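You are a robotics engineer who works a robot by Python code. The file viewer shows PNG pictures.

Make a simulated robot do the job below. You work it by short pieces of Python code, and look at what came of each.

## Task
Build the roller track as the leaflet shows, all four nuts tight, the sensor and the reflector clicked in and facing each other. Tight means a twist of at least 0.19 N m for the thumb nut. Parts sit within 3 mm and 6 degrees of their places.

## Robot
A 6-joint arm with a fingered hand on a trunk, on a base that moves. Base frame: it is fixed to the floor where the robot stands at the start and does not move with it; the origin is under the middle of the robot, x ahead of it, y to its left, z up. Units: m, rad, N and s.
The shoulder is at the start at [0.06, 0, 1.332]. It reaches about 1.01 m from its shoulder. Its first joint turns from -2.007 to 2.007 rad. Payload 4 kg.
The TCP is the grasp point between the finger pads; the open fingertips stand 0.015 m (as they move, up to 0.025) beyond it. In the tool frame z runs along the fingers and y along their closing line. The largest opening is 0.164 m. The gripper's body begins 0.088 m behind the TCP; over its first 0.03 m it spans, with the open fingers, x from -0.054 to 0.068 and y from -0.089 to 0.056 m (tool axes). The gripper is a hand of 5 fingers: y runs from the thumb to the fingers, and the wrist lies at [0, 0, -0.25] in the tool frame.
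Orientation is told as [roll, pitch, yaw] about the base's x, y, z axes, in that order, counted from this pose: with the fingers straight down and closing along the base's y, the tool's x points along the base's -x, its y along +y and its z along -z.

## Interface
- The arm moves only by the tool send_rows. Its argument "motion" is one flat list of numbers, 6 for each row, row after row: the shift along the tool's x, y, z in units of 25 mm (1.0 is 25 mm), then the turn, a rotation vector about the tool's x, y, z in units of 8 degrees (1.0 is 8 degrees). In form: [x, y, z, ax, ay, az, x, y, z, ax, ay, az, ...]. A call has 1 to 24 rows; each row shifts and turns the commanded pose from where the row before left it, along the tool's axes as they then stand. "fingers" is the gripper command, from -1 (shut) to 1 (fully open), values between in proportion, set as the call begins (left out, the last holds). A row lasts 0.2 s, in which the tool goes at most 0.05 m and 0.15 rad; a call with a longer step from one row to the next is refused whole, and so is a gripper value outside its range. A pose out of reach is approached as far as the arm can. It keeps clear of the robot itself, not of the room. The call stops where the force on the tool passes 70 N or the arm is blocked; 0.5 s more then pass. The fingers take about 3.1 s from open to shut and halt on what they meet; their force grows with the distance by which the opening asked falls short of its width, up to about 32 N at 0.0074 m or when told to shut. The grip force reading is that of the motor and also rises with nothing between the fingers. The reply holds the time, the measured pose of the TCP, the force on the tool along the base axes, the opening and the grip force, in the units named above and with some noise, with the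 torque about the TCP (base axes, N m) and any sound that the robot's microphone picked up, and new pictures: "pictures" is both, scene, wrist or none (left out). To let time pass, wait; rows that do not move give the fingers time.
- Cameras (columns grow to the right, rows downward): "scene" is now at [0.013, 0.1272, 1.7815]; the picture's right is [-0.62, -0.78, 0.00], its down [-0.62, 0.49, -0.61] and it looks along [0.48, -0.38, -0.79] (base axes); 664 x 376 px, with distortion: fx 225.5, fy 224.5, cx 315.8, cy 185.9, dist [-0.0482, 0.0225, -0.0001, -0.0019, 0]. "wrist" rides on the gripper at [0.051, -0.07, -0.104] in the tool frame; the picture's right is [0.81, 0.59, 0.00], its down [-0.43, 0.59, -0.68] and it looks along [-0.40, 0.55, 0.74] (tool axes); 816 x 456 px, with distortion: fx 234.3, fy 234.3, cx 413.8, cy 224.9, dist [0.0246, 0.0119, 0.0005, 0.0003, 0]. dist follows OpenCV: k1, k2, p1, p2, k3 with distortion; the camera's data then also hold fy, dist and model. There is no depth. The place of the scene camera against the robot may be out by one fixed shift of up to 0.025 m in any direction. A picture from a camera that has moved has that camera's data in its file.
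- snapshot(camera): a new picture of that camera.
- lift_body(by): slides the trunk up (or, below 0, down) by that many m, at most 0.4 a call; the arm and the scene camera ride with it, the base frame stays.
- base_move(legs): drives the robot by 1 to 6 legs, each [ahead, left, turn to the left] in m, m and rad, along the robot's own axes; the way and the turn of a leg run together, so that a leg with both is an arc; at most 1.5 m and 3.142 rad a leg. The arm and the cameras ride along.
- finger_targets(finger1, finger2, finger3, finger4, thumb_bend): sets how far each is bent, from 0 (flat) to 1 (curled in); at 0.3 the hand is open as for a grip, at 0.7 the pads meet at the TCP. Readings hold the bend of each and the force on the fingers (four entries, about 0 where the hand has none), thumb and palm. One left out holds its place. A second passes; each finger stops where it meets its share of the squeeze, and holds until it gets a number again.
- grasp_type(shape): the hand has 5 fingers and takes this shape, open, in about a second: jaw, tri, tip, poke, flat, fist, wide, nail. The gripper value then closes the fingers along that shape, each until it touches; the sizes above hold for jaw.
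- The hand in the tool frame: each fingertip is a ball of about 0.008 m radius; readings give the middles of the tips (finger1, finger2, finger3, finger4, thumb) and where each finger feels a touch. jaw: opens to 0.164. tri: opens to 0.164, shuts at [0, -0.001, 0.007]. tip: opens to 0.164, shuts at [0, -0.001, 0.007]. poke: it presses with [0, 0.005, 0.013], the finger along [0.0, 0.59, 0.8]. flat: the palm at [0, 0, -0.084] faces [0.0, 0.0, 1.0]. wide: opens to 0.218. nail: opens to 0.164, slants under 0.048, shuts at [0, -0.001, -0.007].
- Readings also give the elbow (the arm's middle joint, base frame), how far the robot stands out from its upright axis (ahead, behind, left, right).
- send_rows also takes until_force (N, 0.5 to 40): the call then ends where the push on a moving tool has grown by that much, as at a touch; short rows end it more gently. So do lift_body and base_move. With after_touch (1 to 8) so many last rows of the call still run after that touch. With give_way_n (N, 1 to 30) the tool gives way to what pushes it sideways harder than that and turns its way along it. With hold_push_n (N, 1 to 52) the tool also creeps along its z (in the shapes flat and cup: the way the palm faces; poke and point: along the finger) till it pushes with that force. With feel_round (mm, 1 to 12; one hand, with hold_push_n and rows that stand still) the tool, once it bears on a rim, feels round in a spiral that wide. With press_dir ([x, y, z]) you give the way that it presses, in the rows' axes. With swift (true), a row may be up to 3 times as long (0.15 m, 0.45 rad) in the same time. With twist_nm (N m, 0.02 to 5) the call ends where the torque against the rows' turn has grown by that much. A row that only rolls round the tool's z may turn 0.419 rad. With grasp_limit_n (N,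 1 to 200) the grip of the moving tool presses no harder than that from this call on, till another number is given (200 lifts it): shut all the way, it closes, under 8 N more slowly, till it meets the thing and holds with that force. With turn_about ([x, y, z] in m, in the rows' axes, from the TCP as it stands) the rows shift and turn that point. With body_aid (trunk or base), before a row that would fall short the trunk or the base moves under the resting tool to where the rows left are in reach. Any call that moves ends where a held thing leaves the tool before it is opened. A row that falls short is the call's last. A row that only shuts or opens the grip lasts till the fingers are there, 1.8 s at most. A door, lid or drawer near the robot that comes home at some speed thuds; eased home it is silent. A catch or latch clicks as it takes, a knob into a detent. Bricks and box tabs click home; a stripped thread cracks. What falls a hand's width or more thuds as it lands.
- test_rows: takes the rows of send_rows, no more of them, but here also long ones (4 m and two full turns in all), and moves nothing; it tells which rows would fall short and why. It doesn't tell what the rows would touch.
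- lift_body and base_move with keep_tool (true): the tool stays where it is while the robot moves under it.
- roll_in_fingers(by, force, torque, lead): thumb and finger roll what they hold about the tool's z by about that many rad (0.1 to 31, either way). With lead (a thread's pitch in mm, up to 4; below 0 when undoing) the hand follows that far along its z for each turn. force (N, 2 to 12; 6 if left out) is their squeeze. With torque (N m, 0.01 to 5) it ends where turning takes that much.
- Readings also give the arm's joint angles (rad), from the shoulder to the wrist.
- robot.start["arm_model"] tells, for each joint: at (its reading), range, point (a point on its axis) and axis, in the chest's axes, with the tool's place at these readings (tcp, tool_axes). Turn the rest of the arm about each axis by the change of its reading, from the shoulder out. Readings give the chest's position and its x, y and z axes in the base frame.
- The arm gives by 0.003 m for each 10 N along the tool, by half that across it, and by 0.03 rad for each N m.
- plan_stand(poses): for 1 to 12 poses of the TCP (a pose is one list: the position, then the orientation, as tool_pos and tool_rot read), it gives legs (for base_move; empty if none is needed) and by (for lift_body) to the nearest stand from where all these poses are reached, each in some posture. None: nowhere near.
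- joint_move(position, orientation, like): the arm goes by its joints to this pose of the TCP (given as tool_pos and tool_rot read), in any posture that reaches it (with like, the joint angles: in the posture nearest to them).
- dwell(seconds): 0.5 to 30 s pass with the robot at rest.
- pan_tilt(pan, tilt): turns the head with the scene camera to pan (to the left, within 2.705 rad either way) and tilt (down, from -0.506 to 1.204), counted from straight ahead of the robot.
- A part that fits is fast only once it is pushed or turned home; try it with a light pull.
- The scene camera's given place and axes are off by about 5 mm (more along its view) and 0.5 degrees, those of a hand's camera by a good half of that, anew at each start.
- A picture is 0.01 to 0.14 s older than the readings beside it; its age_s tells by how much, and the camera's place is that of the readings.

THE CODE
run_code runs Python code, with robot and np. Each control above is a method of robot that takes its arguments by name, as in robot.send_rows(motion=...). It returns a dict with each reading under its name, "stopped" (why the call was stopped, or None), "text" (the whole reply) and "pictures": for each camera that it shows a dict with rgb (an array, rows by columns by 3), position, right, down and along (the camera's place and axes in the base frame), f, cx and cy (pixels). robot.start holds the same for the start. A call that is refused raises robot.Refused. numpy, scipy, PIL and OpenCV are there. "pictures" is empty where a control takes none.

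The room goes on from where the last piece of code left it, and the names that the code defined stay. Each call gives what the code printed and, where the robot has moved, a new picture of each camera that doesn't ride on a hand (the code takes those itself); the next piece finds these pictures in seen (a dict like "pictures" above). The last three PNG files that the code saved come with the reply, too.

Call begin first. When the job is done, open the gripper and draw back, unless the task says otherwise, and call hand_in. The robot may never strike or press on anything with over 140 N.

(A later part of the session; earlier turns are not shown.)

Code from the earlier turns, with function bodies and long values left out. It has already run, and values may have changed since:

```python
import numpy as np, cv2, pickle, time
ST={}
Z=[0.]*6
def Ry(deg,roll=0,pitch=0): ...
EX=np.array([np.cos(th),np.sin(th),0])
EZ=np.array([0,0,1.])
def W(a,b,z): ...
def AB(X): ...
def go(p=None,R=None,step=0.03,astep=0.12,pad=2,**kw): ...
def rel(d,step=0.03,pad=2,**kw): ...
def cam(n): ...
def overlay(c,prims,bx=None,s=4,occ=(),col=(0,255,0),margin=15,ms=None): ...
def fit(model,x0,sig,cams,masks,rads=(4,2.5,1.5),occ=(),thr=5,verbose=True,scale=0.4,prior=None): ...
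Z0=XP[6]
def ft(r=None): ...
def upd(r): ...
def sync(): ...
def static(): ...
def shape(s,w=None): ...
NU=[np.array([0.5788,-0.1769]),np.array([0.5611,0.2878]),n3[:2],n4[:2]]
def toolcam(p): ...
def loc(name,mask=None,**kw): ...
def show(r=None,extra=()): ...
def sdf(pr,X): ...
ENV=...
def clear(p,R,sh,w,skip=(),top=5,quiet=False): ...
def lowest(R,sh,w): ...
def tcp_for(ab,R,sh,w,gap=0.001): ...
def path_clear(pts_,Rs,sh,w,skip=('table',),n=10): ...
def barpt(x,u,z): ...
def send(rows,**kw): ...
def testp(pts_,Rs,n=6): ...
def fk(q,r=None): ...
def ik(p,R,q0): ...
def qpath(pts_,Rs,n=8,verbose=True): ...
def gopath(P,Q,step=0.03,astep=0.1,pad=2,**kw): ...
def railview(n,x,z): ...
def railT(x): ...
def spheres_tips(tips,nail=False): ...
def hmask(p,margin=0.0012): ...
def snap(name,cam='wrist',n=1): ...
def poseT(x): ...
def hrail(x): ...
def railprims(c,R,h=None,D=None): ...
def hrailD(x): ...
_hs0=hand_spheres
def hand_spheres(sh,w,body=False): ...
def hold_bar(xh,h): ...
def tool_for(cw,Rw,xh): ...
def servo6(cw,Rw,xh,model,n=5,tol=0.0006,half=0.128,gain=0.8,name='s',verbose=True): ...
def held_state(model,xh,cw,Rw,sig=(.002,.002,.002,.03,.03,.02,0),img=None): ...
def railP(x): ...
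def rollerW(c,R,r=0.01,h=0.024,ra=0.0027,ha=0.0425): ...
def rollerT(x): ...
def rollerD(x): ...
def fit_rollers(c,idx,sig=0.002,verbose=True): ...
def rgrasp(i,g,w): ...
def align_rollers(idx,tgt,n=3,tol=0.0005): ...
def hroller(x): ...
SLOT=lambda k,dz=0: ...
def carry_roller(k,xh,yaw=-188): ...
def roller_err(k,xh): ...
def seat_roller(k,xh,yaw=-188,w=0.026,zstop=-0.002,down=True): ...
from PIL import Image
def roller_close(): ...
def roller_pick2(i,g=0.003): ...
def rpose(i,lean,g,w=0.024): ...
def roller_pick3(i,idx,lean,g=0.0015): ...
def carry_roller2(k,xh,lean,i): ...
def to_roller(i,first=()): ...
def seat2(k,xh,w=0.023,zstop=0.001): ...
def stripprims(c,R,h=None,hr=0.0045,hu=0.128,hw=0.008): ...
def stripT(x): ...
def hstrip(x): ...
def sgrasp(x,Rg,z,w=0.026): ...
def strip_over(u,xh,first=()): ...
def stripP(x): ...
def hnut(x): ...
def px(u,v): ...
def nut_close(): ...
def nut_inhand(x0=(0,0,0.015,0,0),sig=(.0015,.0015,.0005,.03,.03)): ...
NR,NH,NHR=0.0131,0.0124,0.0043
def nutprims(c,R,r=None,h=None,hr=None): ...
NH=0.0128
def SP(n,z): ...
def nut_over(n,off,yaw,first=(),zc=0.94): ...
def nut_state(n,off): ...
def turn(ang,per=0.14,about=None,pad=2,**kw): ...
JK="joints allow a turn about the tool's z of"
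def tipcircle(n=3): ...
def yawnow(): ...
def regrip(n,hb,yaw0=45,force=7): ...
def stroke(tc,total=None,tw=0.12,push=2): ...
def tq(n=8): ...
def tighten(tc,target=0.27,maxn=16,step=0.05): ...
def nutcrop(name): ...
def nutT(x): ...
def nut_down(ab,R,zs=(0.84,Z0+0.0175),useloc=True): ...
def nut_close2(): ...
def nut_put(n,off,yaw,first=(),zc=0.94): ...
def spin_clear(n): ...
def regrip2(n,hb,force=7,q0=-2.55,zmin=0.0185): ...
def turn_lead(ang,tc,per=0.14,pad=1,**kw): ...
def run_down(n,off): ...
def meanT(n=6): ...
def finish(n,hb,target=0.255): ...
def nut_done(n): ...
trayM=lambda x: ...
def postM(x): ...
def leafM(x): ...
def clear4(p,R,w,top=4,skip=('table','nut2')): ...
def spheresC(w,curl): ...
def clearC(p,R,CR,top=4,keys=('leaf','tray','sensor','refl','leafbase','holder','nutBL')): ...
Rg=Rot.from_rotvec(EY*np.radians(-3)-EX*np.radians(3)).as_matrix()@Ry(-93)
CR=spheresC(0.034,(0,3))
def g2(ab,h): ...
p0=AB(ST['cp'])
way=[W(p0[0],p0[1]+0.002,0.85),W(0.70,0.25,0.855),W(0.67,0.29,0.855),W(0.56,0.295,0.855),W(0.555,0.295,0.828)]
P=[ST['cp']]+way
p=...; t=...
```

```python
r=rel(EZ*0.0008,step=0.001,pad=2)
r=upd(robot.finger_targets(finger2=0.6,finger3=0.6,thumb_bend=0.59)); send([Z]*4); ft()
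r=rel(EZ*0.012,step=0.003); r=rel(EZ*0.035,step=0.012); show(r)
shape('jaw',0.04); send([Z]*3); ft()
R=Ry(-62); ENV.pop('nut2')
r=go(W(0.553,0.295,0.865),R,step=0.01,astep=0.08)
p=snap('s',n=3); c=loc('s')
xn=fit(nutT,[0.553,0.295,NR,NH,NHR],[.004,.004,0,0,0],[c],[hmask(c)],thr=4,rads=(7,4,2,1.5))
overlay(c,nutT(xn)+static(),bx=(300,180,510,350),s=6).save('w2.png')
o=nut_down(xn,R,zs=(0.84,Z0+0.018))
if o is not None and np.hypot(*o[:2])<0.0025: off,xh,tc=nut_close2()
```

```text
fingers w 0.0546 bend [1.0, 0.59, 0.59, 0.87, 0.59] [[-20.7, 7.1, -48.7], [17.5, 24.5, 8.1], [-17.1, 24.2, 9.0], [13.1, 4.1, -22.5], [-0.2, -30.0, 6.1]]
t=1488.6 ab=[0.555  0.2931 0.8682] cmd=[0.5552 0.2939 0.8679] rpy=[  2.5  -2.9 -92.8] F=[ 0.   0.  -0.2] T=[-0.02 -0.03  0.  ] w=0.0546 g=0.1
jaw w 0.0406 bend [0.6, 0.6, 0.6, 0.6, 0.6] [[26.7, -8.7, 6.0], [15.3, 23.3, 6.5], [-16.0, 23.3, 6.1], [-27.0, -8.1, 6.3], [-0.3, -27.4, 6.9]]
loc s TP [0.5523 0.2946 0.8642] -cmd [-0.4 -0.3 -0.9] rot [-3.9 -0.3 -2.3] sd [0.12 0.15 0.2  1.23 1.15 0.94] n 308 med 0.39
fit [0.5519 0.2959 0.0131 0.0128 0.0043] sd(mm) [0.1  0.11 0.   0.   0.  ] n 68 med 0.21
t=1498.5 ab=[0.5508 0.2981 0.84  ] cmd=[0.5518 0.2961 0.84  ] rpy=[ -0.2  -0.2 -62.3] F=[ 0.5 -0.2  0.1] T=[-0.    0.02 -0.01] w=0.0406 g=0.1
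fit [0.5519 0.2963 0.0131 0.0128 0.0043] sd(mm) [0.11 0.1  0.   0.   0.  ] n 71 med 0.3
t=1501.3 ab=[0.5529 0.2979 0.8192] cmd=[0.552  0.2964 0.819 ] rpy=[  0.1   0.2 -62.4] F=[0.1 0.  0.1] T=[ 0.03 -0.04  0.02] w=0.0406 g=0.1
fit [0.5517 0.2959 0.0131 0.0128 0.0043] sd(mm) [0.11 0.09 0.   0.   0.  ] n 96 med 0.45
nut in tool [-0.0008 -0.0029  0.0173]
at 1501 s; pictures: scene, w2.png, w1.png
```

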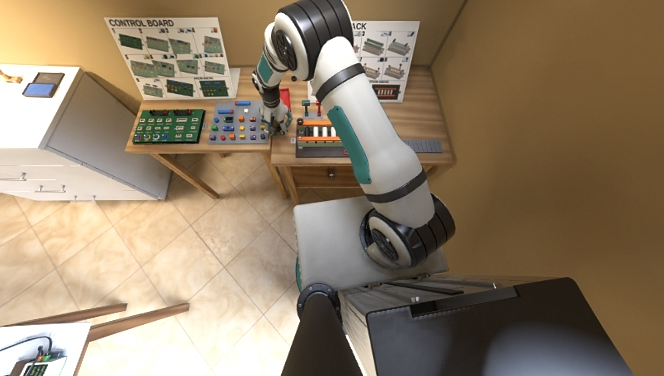

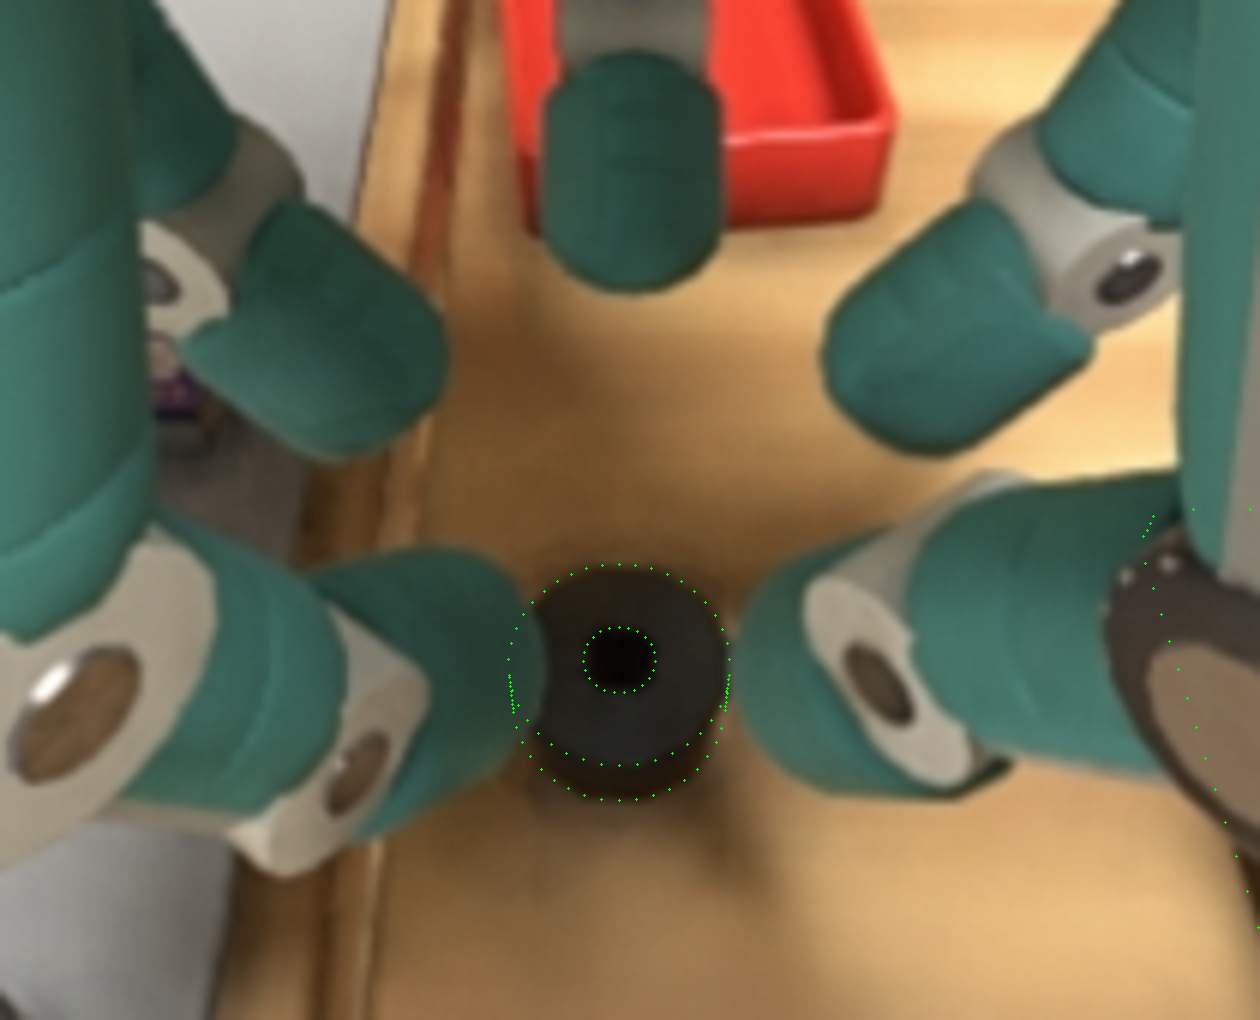

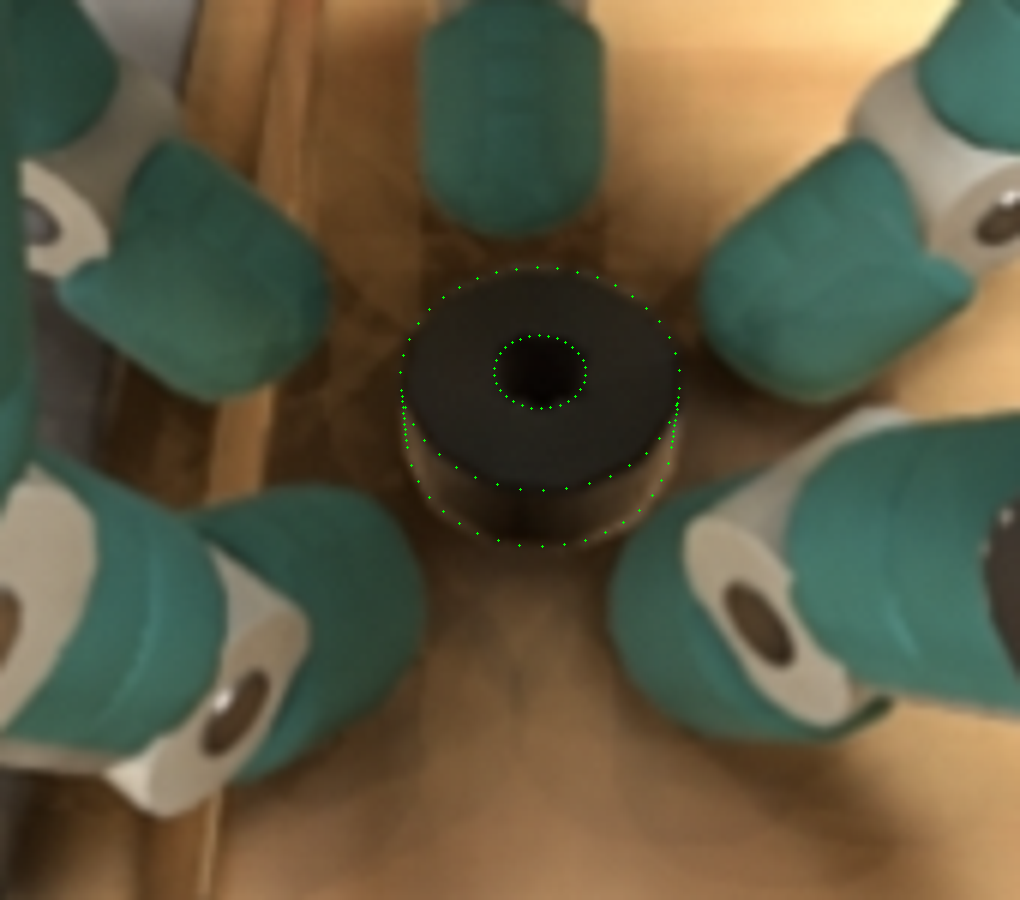

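```python
def recentre(o):
    r=rel(ST['cR']@np.r_[o[:2]*0.8,0],step=0.002,pad=3)
    p=snap('s',n=2); t=toolcam(p)
    x=fit(hnut,[0,0,o[2],0,0],[.002,.002,.0003,0,0],[t],[hmask(p)],thr=3,rads=(4,2,1.5)); return x[:3]
o=recentre(o)
if np.hypot(*o[:2])<0.002:
    off,xh,tc=nut_close2()
    import shutil; shutil.copy('w1.png','w2.png')
    if np.hypot(*(xh[:2]-tc[:2]))<0.0015:
        p0=ST['cp'].copy()
        e=nut_put('FL',off,-40,[(np.r_[p0[:2],0.935],Ry(-62))])
```

```text
fit [0.0003 0.0001 0.0173 0.     0.    ] sd(mm) [0.15 0.18 0.27 0.   0.  ] n 97 med 0.45
t=1504.4 ab=[0.5514 0.2943 0.8147] cmd=[0.5514 0.2943 0.8147] rpy=[  0.1   0.2 -62.4] F=[0.8 0.  1.4] T=[-0.02  0.01  0.03] w=0.0406 g=0.1 STOP: stopped in row 7: the force on the tool changed by as much as was asked | finger forces: [0.0, 0.0, 0.1, 0.0, 0.7, 0.1]
t=1506.7 ab=[0.5512 0.2946 0.8147] cmd=[0.5512 0.2946 0.8147] rpy=[  0.1   0.2 -62.4] F=[-0.   0.1  1.7] T=[0.   0.   0.04] w=0.0208 g=7.2 | finger forces: [5.2, 8.1, 6.1, 6.9, 7.8, 0.0]
t=1508.6 ab=[0.552  0.2959 0.8242] cmd=[0.5516 0.2953 0.8234] rpy=[  0.1   0.2 -62.4] F=[-0.2  0.  -0.1] T=[ 0.   -0.02 -0.01] w=0.0202 g=7.2 | finger forces: [5.1, 8.2, 6.2, 6.7, 7.9, 0.1]
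fit [-0.0008  0.0017  0.0151  0.003   0.0039] sd(mm) [ 0.31  0.37  0.37 16.94 15.62] n 32 med 0.3
tips centre [-0.0002  0.001   0.0063] radii [0.0183 0.0188 0.0205 0.0187 0.0169]
tip circle [-0.0006  0.0014  0.0186]
q end [-0.38  0.54  2.05  0.    0.55 -0.49] min|q6| 0.55 max|q5| 0.01 margin 0.51 err 0.0000
path [('plate', 6.5), ('stripF', 15.7), ('railF', 24.7), ('slot0', 28.2), ('nutBL', 30.9)]
t=1513.9 ab=[0.4602 0.1989 0.9042] cmd=[0.4598 0.2001 0.9038] rpy=[ -0.1  -0.4 -39.8] F=[ 0.1  0.1 -0.3] T=[-0.01 -0.02  0.01] w=0.0196 g=7.0 | finger forces: [4.4, 9.7, 6.1, 7.4, 9.3, 0.1] | joints allow a turn about the tool's z of: [3.491, -2.443]
 ends err mm [-0.3  1.9 -2.9] [-0.3  1.9 -3.2] rot mrad [ 5.6  8.  -1.9]
 ends err mm [-0.  -0.3 -0.2] [ 0.  -0.3 -0.1] rot mrad [-0.7 -0.9  0.9]
 servo err mm [ 0.01 -0.31 -1.11] rot mrad [-0.7 -0.8  0.8] reading-vision [1.  0.5 0.6]
t=1518.0 ab=[0.4597 0.2014 0.8921] cmd=[0.4597 0.2014 0.8921] rpy=[ -0.1   0.2 -39.9] F=[ 0.5 -0.5 -0.2] T=[-0.02 -0.02  0.03] w=0.0209 g=6.9 STOP: stopped in row 14: the force on the tool changed by as much as was asked | finger forces: [4.6, 9.3, 6.7, 7.5, 9.1, 0.0]
 nut bottom rel. strip top mm [-0.37  0.49  5.87] tilt mrad [ 0.4 -0.7] reading z 6.37
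at 1518 s; pictures: scene, w2.png, w1.png
```

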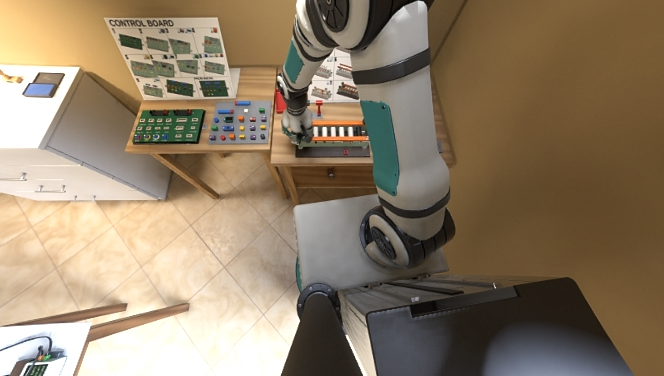

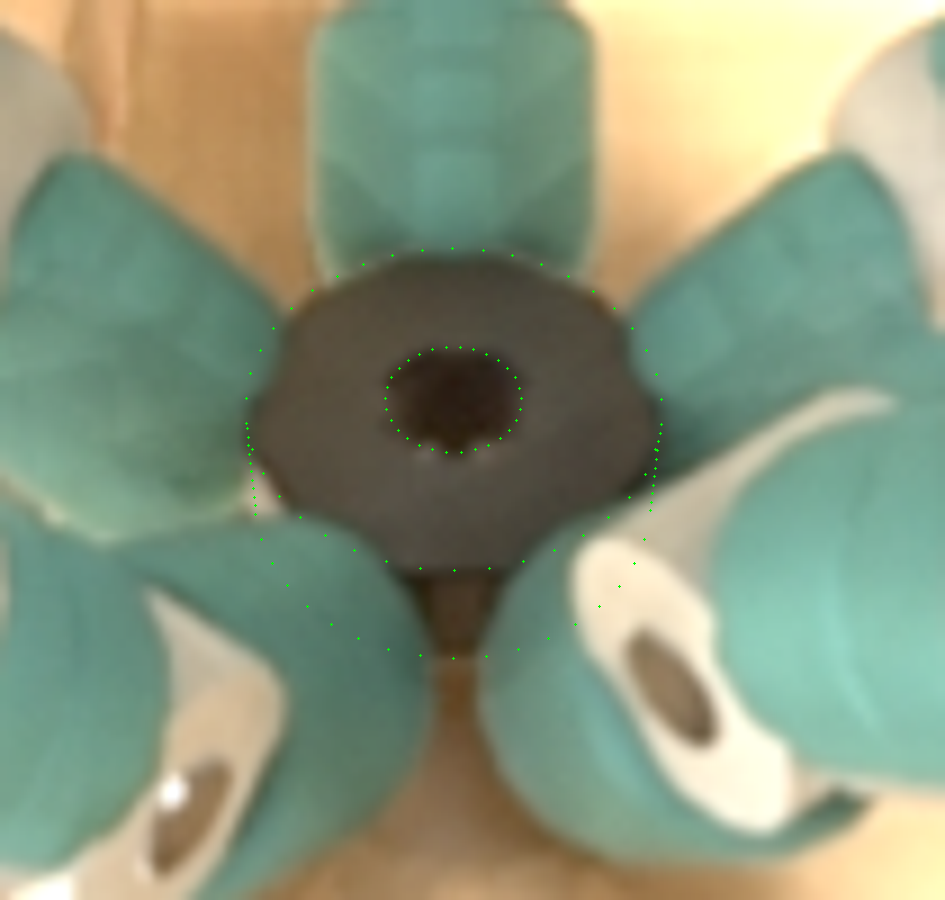

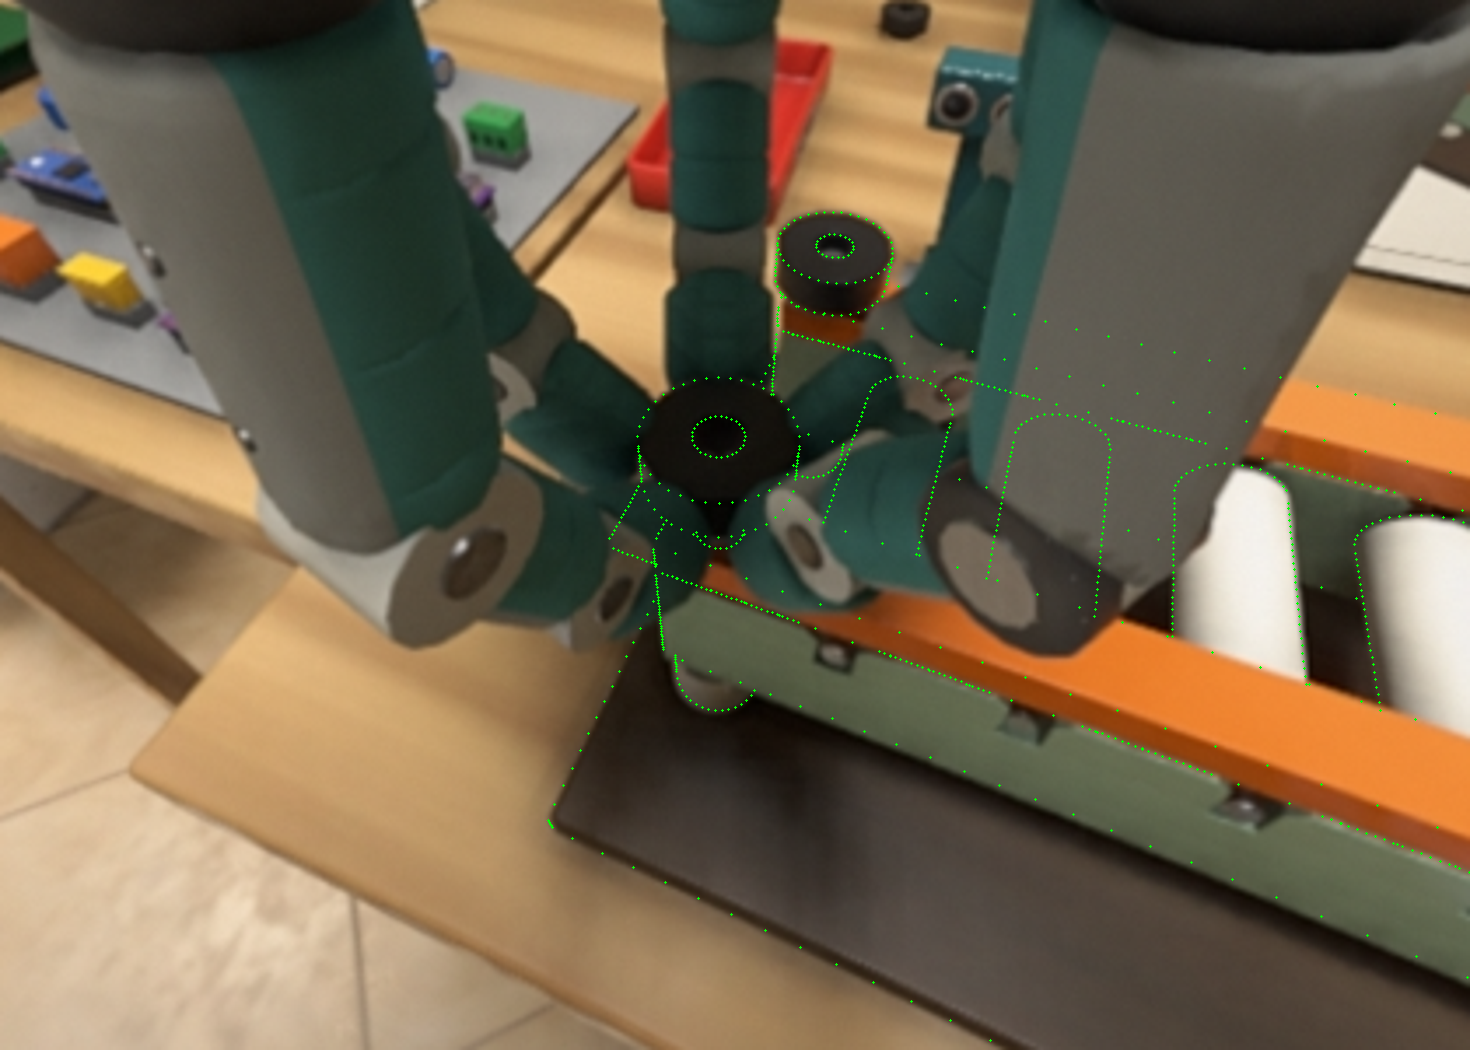

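```python
spin_clear('FL')
tot=run_down('FL',off); print(tot)
```

```text
[('railF', 9.8), ('slot0', 12.0), ('nutBL', 13.2), ('slot1', 26.4), ('railB', 32.2)]
t=1520.9 ab=[0.461  0.204  0.8915] cmd=[0.461  0.204  0.8915] rpy=[   0.1    0.  -129.9] F=[ 1.6 -1.   2.5] T=[-0.02 -0.03  0.01] w=0.0212 g=7.0
t=1523.8 ab=[0.4617 0.2047 0.8911] cmd=[0.4617 0.2047 0.8911] rpy=[  0.1  -0.3 140. ] F=[ 0.7 -0.4  2.6] T=[-0.03 -0.03  0.06] w=0.0209 g=7.3
 turned 3.14 rad
t=1525.7 ab=[0.4617 0.2046 0.8915] cmd=[0.4617 0.2046 0.8915] rpy=[  0.   -0.3 140.3] F=[ 1.2 -1.3 -0.9] T=[-0.01 -0.02  0.01] w=0.0208 g=7.5 STOP: stopped in row 7: the force on the tool changed by as much as was asked
held True
 nut h 6.32 tcp-stud [ 0.6 -0.3 -0.3] circle [-0.3  0.2 18.4] ff [7.3, 5.4, 6.2, 8.5, 5.1, 0.1]
t=1541.4 ab=[0.461  0.2032 0.892 ] cmd=[0.461  0.2032 0.892 ] rpy=[  0.   -0.2 -65.5] F=[-3.6  0.8  3.5] T=[-0.02  0.02  0.05] w=0.0222 g=7.1
t=1545.5 ab=[0.4624 0.202  0.8911] cmd=[0.4624 0.202  0.8911] rpy=[ -0.1   0.3 151.1] F=[0.7 3.3 3. ] T=[0.03 0.03 0.01] w=0.0224 g=6.9
 turned 5.01 rad
 nut h 5.17 tcp-stud [-0.4 -0.3  0.3] circle [-1.  -0.8 18.7] ff [7.1, 5.0, 5.7, 7.7, 6.1, 0.0]
t=1562.1 ab=[0.4612 0.2027 0.8914] cmd=[0.4612 0.2027 0.8914] rpy=[ -0.2  -0.  -64.5] F=[-0.5 -2.8  1.2] T=[-0.06 -0.02  0.03] w=0.0201 g=6.9
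t=1566.4 ab=[0.4609 0.2014 0.8922] cmd=[0.4609 0.2014 0.8922] rpy=[ -0.5  -0.2 152.2] F=[-3.3  1.9  0. ] T=[0.03 0.   0.04] w=0.0193 g=7.0
 turned 4.99 rad
 nut h 4.27 tcp-stud [ 0.2 -0.1 -0.4] circle [-0.2 -0.  18.4] ff [5.9, 7.3, 6.3, 6.9, 8.0, 0.1]
t=1581.8 ab=[0.4602 0.2031 0.8904] cmd=[0.4602 0.2031 0.8904] rpy=[  0.1  -0.5 -65.9] F=[-2.5  1.1  2.2] T=[0.01 0.   0.03] w=0.0198 g=6.7
t=1585.9 ab=[0.4602 0.2029 0.8879] cmd=[0.4602 0.2029 0.8879] rpy=[  0.2   0.5 150.7] F=[-0.4 -1.   1.3] T=[0.02 0.   0.01] w=0.0201 g=6.8
 turned 5.02 rad
18.159
at 1586 s; pictures: scene
```

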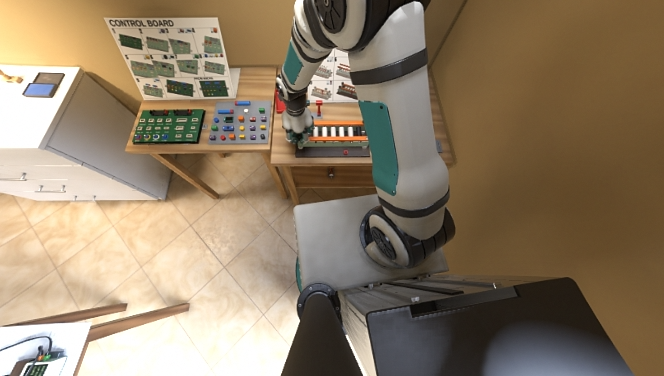

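```python
def final_tight(n,target=0.26):
    o=regrip2(n,0.001,force=18,zmin=0.0188)
    if not o: return None
    send([Z]*4); tc=o[1]; q0=ST['r']['joint angles'][6]; T=0; hits=0
    for i in range(40):
        T,F,snd=meanT(4 if T<0.15 else 8); print('  dq %.2f T %.3f F %s z %.4f'%(ST['r']['joint angles'][6]-q0,T,np.round(F,1),ST['p'][2]),snd,'max touch z %.1f'%(1000*max(t[2] for t in ST['r']['touch'] if t)),'g',ST['r']['grip_force'])
        if T>=target or snd or ST['r'][JK][0]<0.6: break
        st=float(np.clip((target-T)/0.25,0.07,0.6))
        r=turn_lead(st,tc,per=0.05,pad=2,twist_nm=max(0.07,min(0.15,target+0.03-T)))
        if any('sound' in k for k in r): show(r); break
    return T
def finish2(n,tot):
    o=regrip2(n,0.0029,force=9,zmin=0.0195)
    if not o: return None
    ang=min(5.0,22.8-tot)
    for part in (ang/2,ang/2):
        r=turn_lead(part,o[1],twist_nm=0.1); show(r)
        if r['stopped']: break
    return final_tight(n)
T=finish2('FL',tot)
```

```text
nut h 2.98 tcp-stud [-0.1  0.4  0.2] circle [ 0.4  0.1 18.4] ff [9.2, 7.3, 8.7, 8.0, 11.3, 0.0]
t=1600.5 ab=[0.4607 0.2017 0.89  ] cmd=[0.4607 0.2017 0.89  ] rpy=[ -0.1   0.1 -53.2] F=[ 1.1  4.7 -0.2] T=[0.01 0.01 0.04] w=0.0191 g=9.6
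t=1604.2 ab=[0.4601 0.2023 0.8897] cmd=[0.4601 0.2023 0.8897] rpy=[ -0.2   0.1 173.8] F=[2.2 3.4 0.2] T=[ 0.03 -0.03  0.03] w=0.0191 g=8.8
 nut h 2.18 tcp-stud [ 0.2  0.6 -0.2] circle [-0.3  0.8 18. ] ff [15.7, 15.0, 17.7, 14.7, 15.3, 0.0]
  dq 0.00 T -0.020 F [-1.   2.7  0.1] z 0.8884 [] max touch z 6.5 g 18.4
  dq 0.60 T 0.033 F [0.9 2.6 0.3] z 0.8895 [] max touch z 6.7 g 18.3
  dq 1.21 T 0.038 F [ 4.3 -0.2 -0.4] z 0.8878 [] max touch z 6.6 g 17.9
  dq 1.80 T 0.068 F [ 0.9 -0.3 -0.2] z 0.8876 [] max touch z 6.2 g 18.2
  dq 2.39 T 0.158 F [-2.4  1.3  0.4] z 0.8893 [] max touch z 6.6 g 18.2
  dq 2.81 T 0.213 F [ 0.6 -0.5  0.1] z 0.8895 [] max touch z 7.1 g 17.9
  dq 3.00 T 0.225 F [ 1.1 -0.3 -0.1] z 0.8880 [] max touch z 6.3 g 18.4
  dq 3.14 T 0.270 F [ 1.3  2.9 -0.1] z 0.8879 [] max touch z 6.6 g 18.0
at 1648 s; pictures: scene
```

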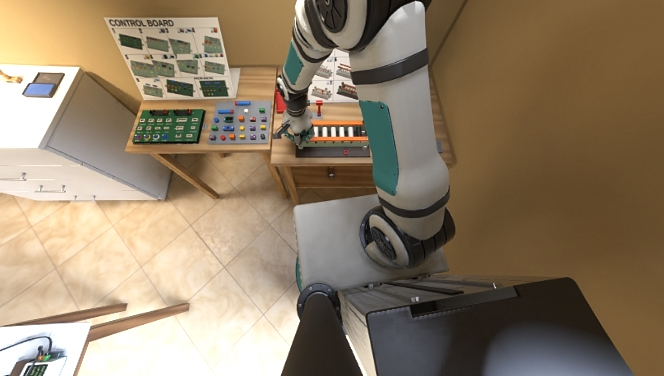

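```python
tc=tipcircle(2)
r=turn_lead(0.13,tc,per=0.04,pad=2,twist_nm=0.08); show(r); print(meanT(10))
nut_done('FL')
print(ST['r']['robot x, y, heading'])
for yaw in (-62,-80,-98): print(yaw,clear(W(*NU[3],Z0+0.016),Ry(yaw),'jaw',0.04,quiet=True,top=4))
```

```text
t=1650.0 ab=[0.4596 0.2035 0.8879] cmd=[0.4596 0.2035 0.8879] rpy=[  -0.1    0.4 -108.4] F=[1.5 0.  0.3] T=[ 0.   -0.01  0.32] w=0.0229 g=18.2
(np.float64(0.274), array([ 1.3836, -1.0072,  0.    ]), [])
t=1657.5 ab=[0.4599 0.2023 0.9432] cmd=[0.4597 0.2029 0.943 ] rpy=[  -0.2    0.3 -108.7] F=[-0.3 -0.   0.1] T=[0.   0.04 0.01] w=0.0409 g=0.1
loc s TP [0.4605 0.2028 0.943 ] -cmd [ 0.7 -0.   0. ] rot [-1.2 -0.4 -4.2] sd [0.18 0.17 0.24 1.14 1.35 0.84] n 521 med 0.33
fit [0.0015 0.0003 0.0002] sd(mm) [0.45 0.14 0.16] n 72 med 0.2
[-0.0027, -0.0387, 0.007]
-62 [('table', np.float64(0.0010000000000000495)), ('nut3', np.float64(0.006999999999999949)), ('leaf', np.float64(0.01967811179439366)), ('tray', np.float64(0.026923526401798074))]
-80 [('table', np.float64(0.0010000000000000495)), ('nut3', np.float64(0.006999999999999963)), ('leaf', np.float64(0.01967811179439366)), ('leafbase', np.float64(0.027567371508650837))]
-98 [('table', np.float64(0.0010000000000000495)), ('nut3', np.float64(0.006999999999999949)), ('leaf', np.float64(0.01967811179439366)), ('tray', np.float64(0.02517359698081374))]
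(names)
at 1658 s; pictures: scene, w1.png
```

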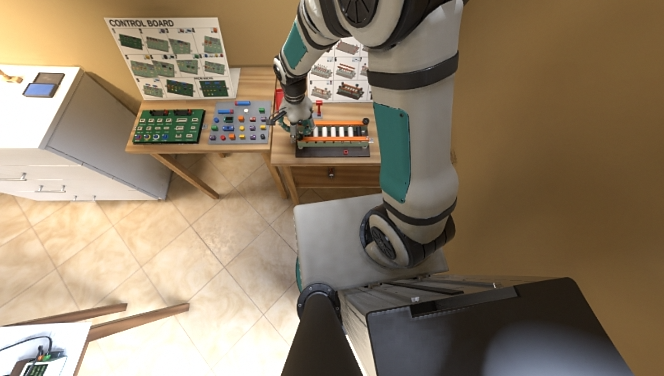

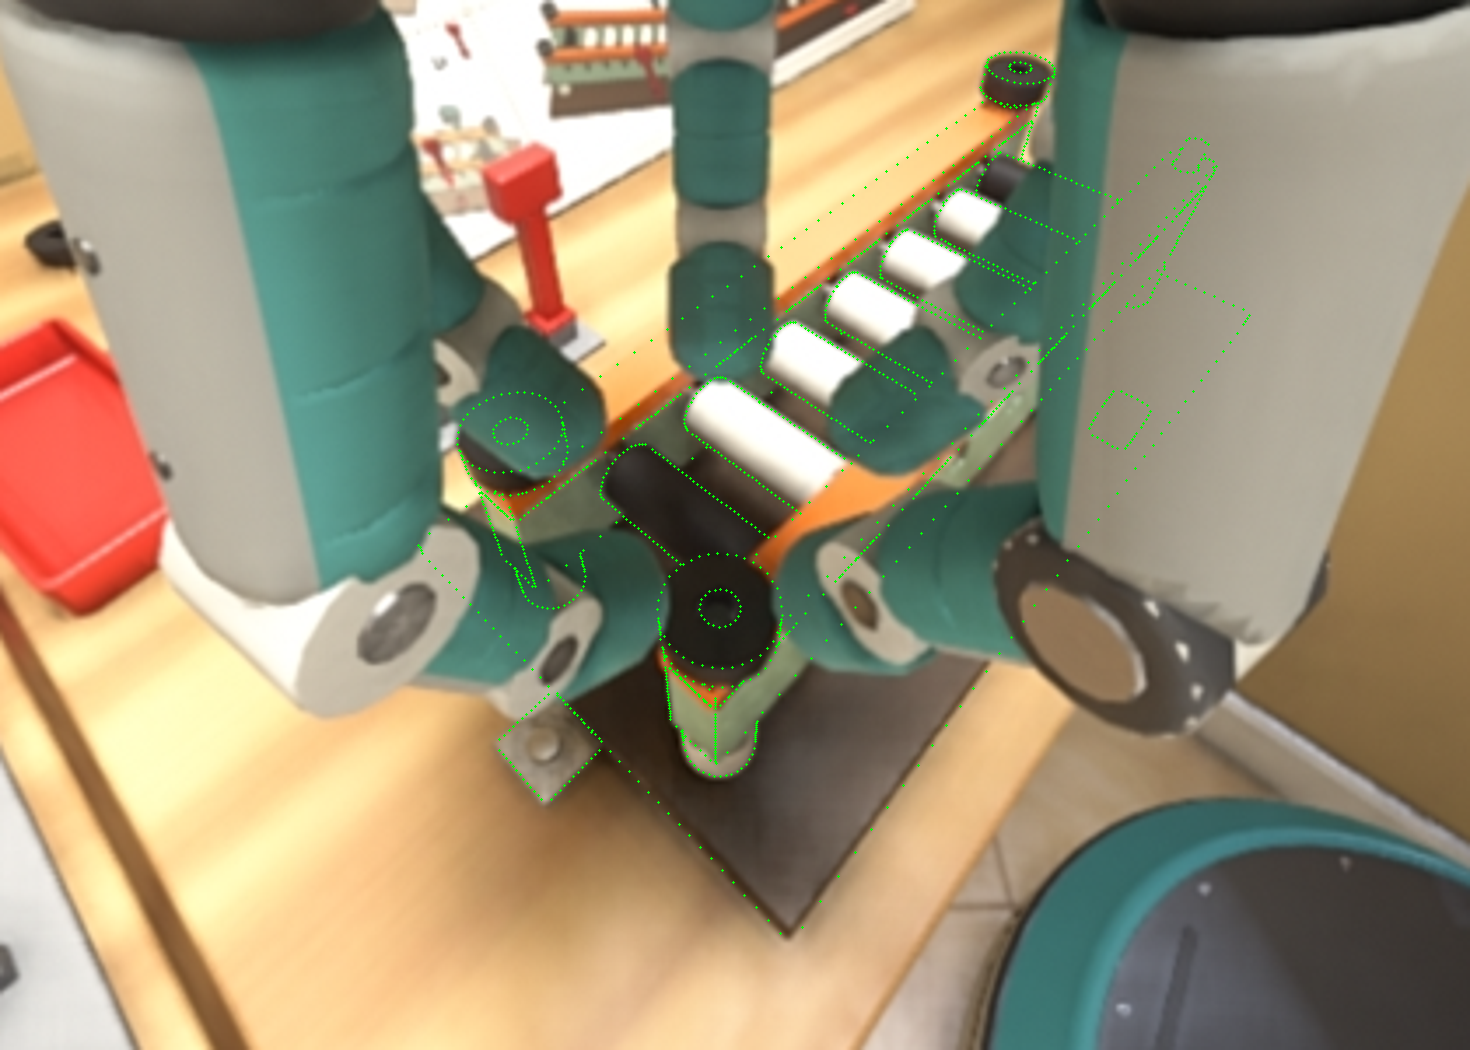

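```python
R=Ry(-70)
way=[W(0.50,0.24,0.96),W(0.56,0.28,0.96)]
if qpath(way,[R,R]) and path_clear(way,[R,R],'now',0)>0.01:
    r=gopath(way,[R,R],step=0.025); show(r,['stands out'])
    path_clear([W(0.68,0.28,0.96)],[R],'now',0)
    d=EX*0.11
    r=upd(robot.base_move(legs=[[float(d[0]),float(d[1]),0.0]])); sync(); show(r,['robot x, y, heading','chest position'])
    way=[W(0.78,0.265,0.95),W(*NU[3],0.93),W(*NU[3],0.87),W(*NU[3],0.816)]
    print(qpath(way,[R]*4), path_clear(way,[R]*4,'jaw',0.04))
```

```text
q end [-0.41  0.68  1.6   0.    0.86  0.07] min|q6| 0.64 max|q5| 0.01 margin 0.53 err 0.0000
path [('nutFL', 47.2), ('nutBL', 54.4), ('plate', 54.5), ('stripF', 60.7), ('stripB', 68.9)]
t=1660.1 ab=[0.5584 0.2777 0.9595] cmd=[0.5595 0.2793 0.9598] rpy=[ -0.2  -0.2 -70.2] F=[ 0.4  0.3 -0.4] T=[ 0.01 -0.01 -0.01] w=0.0409 g=0.1 | stands out: [0.665, 0.332, 0.311, 0.311]
path [('sensor', 76.8), ('nutBL', 79.0), ('plate', 88.3), ('stripB', 91.3), ('leaf', 95.3)]
t=1661.8 ab=[0.6643 0.2805 0.9599] cmd=[0.6643 0.2805 0.9599] rpy=[ -0.2  -0.1 -70.1] F=[-0.5 -0.4  0.4] T=[-0.01  0.02 -0.01] w=0.0409 g=0.0 | robot x, y, heading: [0.1034, -0.0539, 0.008] | chest position: [0.1044, -0.054, 1.1932]
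q end [-0.25  1.32  0.8   0.    1.02 -0.1 ] min|q6| 0.88 max|q5| 0.00 margin 0.28 err 0.0000
path [('nut3', 7.0), ('leaf', 11.1), ('leafbase', 27.5), ('wallB', 29.9), ('tray', 30.9)]
True 0.006999999999999956
at 1662 s; pictures: scene
```

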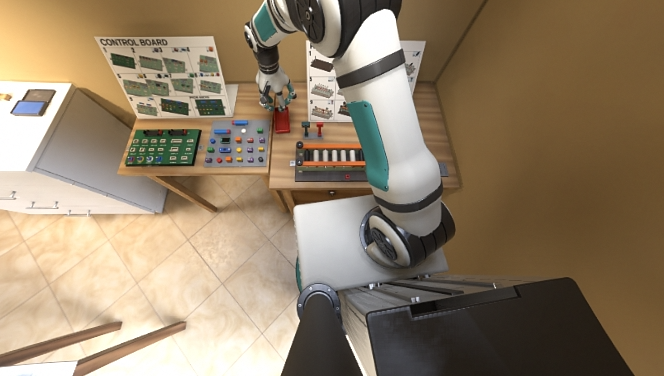

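```python
C,Rr=_hs0('jaw',0.04,True); print(np.c_[C,Rr][150:][np.argsort(C[150:,2])][::4])
way=[W(0.78,0.275,0.95),W(NU[3][0],0.27,0.92),W(NU[3][0],0.262,0.875)]
if qpath(way,[R]*3) and path_clear(way,[R]*3,'jaw',0.04)>0.015:
    r=gopath(way,[R]*3,step=0.015,until_force=4); show(r,['elbow'])
    p=snap('s',n=3); c=cam('s')
    xn=fit(nutT,[*NU[3],NR,NH,NHR],[.004,.004,0,0,0],[c],[hmask(c)],thr=4,rads=(7,4,2,1.5))
    overlay(c,nutT(xn)+ENV['leaf']+ENV['tray'],bx=(0,0,816,456),s=2).save('w1.png')
    r=robot.snapshot(camera='scene'); Image.fromarray(r['pictures']['scene']['rgb']).crop((200,0,440,170)).resize((1440,1020),Image.BICUBIC).save('s.png')
```

```text
[[ 0.      0.     -0.25    0.048 ]
 [ 0.      0.     -0.17    0.048 ]
 [ 0.0142 -0.0437 -0.125   0.011 ]
 [-0.0372  0.027  -0.125   0.011 ]
 [ 0.0142  0.0437 -0.125   0.011 ]
 [-0.0372 -0.027  -0.125   0.011 ]
 [-0.046   0.     -0.125   0.011 ]
 [ 0.0423 -0.0583 -0.1153  0.012 ]
 [-0.0372 -0.027  -0.11    0.011 ]
 [ 0.027   0.0372 -0.11    0.011 ]
 [ 0.0142 -0.0437 -0.11    0.011 ]
 [-0.0437 -0.0142 -0.11    0.011 ]
 [-0.027   0.0372 -0.11    0.011 ]
 [ 0.0142  0.0437 -0.097   0.011 ]
 [-0.0372  0.027  -0.097   0.011 ]
 [ 0.0437 -0.0142 -0.097   0.011 ]
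 [-0.     -0.046  -0.097   0.011 ]
 [-0.0437 -0.0142 -0.097   0.011 ]]
q end [-0.27  1.23  0.8   0.    1.1  -0.07] min|q6| 0.88 max|q5| 0.00 margin 0.25 err 0.0000
path [('wallB', 29.9), ('leaf', 31.2), ('nut3', 46.1), ('tray', 59.2), ('leafbase', 80.4)]
t=1671.4 ab=[0.8343 0.2611 0.8753] cmd=[0.8335 0.2615 0.8752] rpy=[ -0.1  -0.1 -70. ] F=[ 0.  -0.  -0.2] T=[-0.01 -0.01 -0.03] w=0.0409 g=0.0 | elbow: [0.4946, 0.0393, 1.2733]
fit [0.8324 0.2433 0.0131 0.0128 0.0043] sd(mm) [0.13 0.11 0.   0.   0.  ] n 44 med 0.18
at 1671 s; pictures: scene, w1.png, s.png
```

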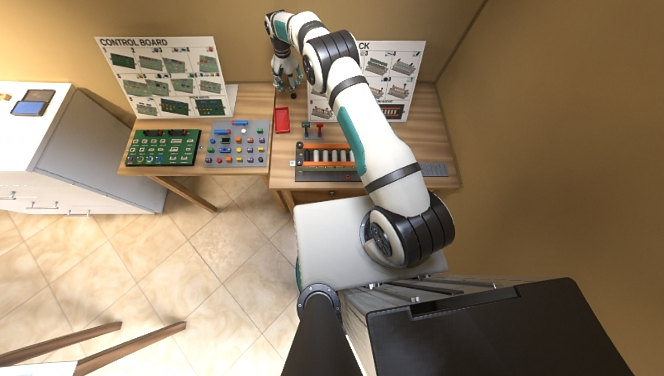

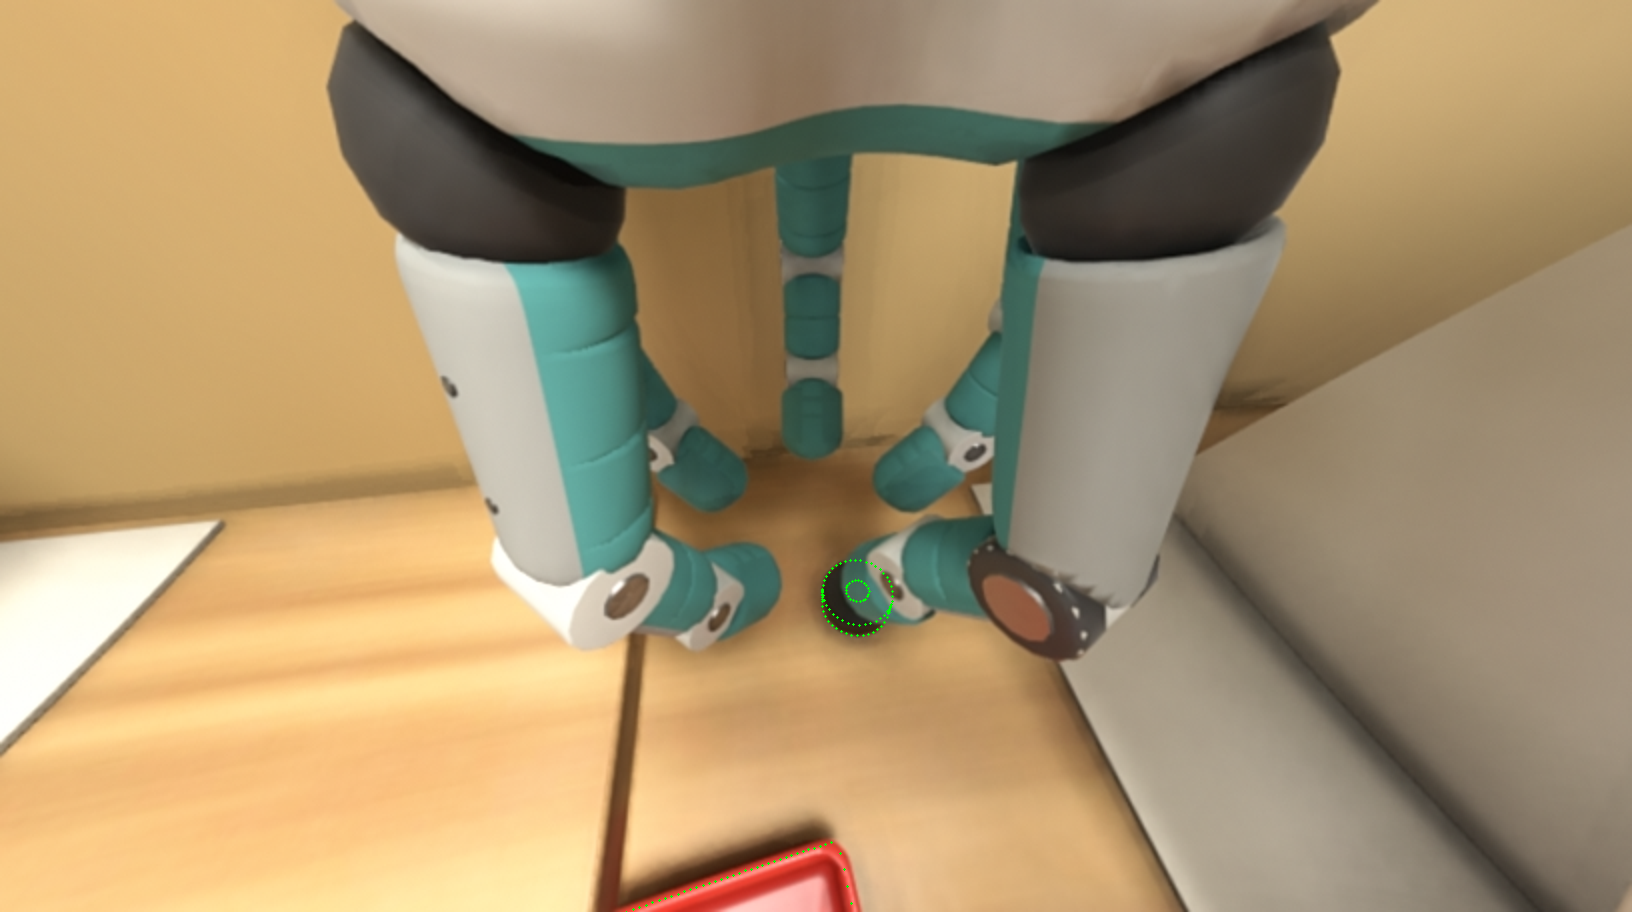

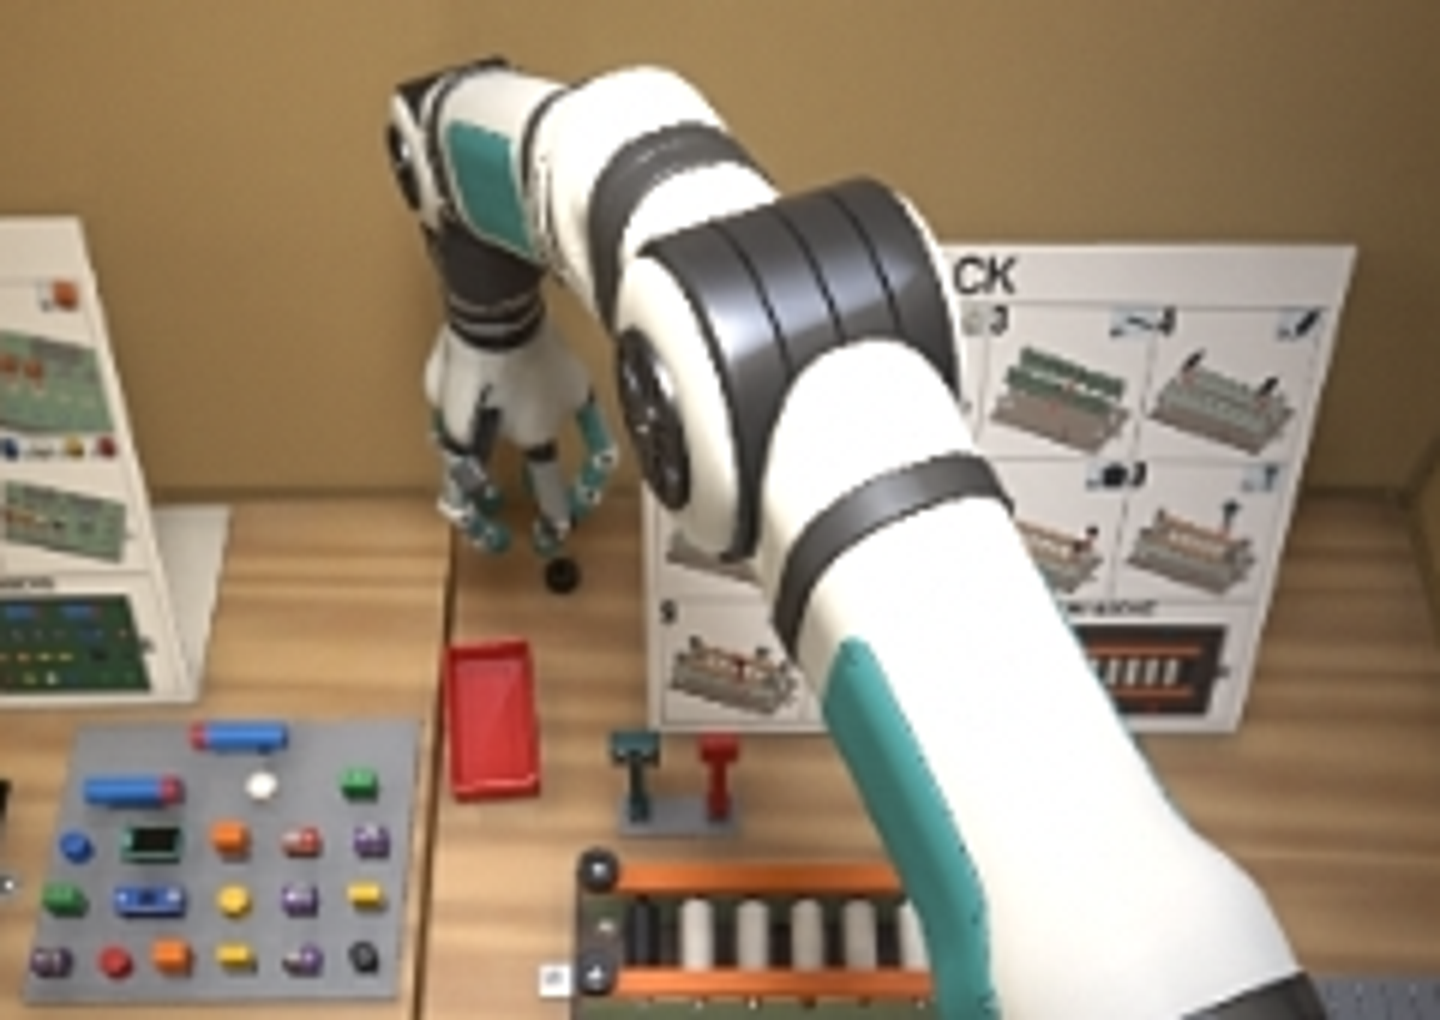

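```python
r=go(W(xn[0],xn[1]+0.004,0.85),R,step=0.006,until_force=3); show(r)
o=nut_down(xn,R,zs=(0.838,Z0+0.0185),useloc=False)
if o is not None:
    if np.hypot(*o[:2])>0.0012: o=recentre(o)
    if np.hypot(*o[:2])<0.0025: off,xh,tc=nut_close2()
```

```text
t=1673.1 ab=[0.8316 0.2481 0.8492] cmd=[0.8321 0.2476 0.8497] rpy=[ -0.2  -0.1 -70. ] F=[-0.3 -0.1  0. ] T=[-0.    0.02  0.02] w=0.0409 g=0.0
t=1674.3 ab=[0.8333 0.2435 0.8381] cmd=[0.8326 0.2433 0.838 ] rpy=[ -0.1  -0.1 -70. ] F=[ 0.1 -0.2  0.2] T=[ 0.    0.   -0.03] w=0.0409 g=0.1
fit [0.8338 0.2438 0.0131 0.0128 0.0043] sd(mm) [0.09 0.09 0.   0.   0.  ] n 70 med 0.19
t=1677.0 ab=[0.8327 0.2443 0.8188] cmd=[0.8335 0.2439 0.8193] rpy=[ -0.1  -0.1 -70. ] F=[-0.3  0.3 -0. ] T=[0.03 0.01 0.02] w=0.0409 g=0.1
fit [0.8333 0.2434 0.0131 0.0128 0.0043] sd(mm) [0.09 0.08 0.   0.   0.  ] n 94 med 0.31
nut in tool [-0.0007  0.      0.0187]
t=1679.1 ab=[0.8339 0.2439 0.8147] cmd=[0.8339 0.2439 0.8147] rpy=[ -0.2  -0.1 -70. ] F=[0.7 0.3 1.4] T=[0.05 0.03 0.01] w=0.0410 g=0.1 STOP: stopped in row 8: the force on the tool changed by as much as was asked | finger forces: [1.0, 0.0, 0.1, 0.1, 0.0, 0.0]
t=1681.5 ab=[0.834  0.2443 0.8149] cmd=[0.834  0.2443 0.8149] rpy=[ -0.2  -0.1 -70. ] F=[-0.2  0.1  1.5] T=[0.05 0.03 0.03] w=0.0222 g=6.7 | finger forces: [9.4, 5.5, 6.3, 6.7, 6.2, 0.1]
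t=1683.3 ab=[0.8344 0.2434 0.8224] cmd=[0.8342 0.2438 0.8226] rpy=[ -0.1  -0.1 -70. ] F=[-0.1  0.1 -0.2] T=[ 0.   -0.01 -0.02] w=0.0222 g=6.9 | finger forces: [7.8, 5.2, 5.7, 7.2, 6.7, 0.0]
fit [ 0.     -0.0004  0.0152 -0.0074  0.0049] sd(mm) [ 0.29  0.33  0.37 15.69 15.81] n 44 med 0.29
tips centre [-0.     -0.0003  0.0064] radii [0.0189 0.0191 0.0191 0.0188 0.0191]
tip circle [0.    0.    0.019]
at 1685 s; pictures: scene, w1.png
```

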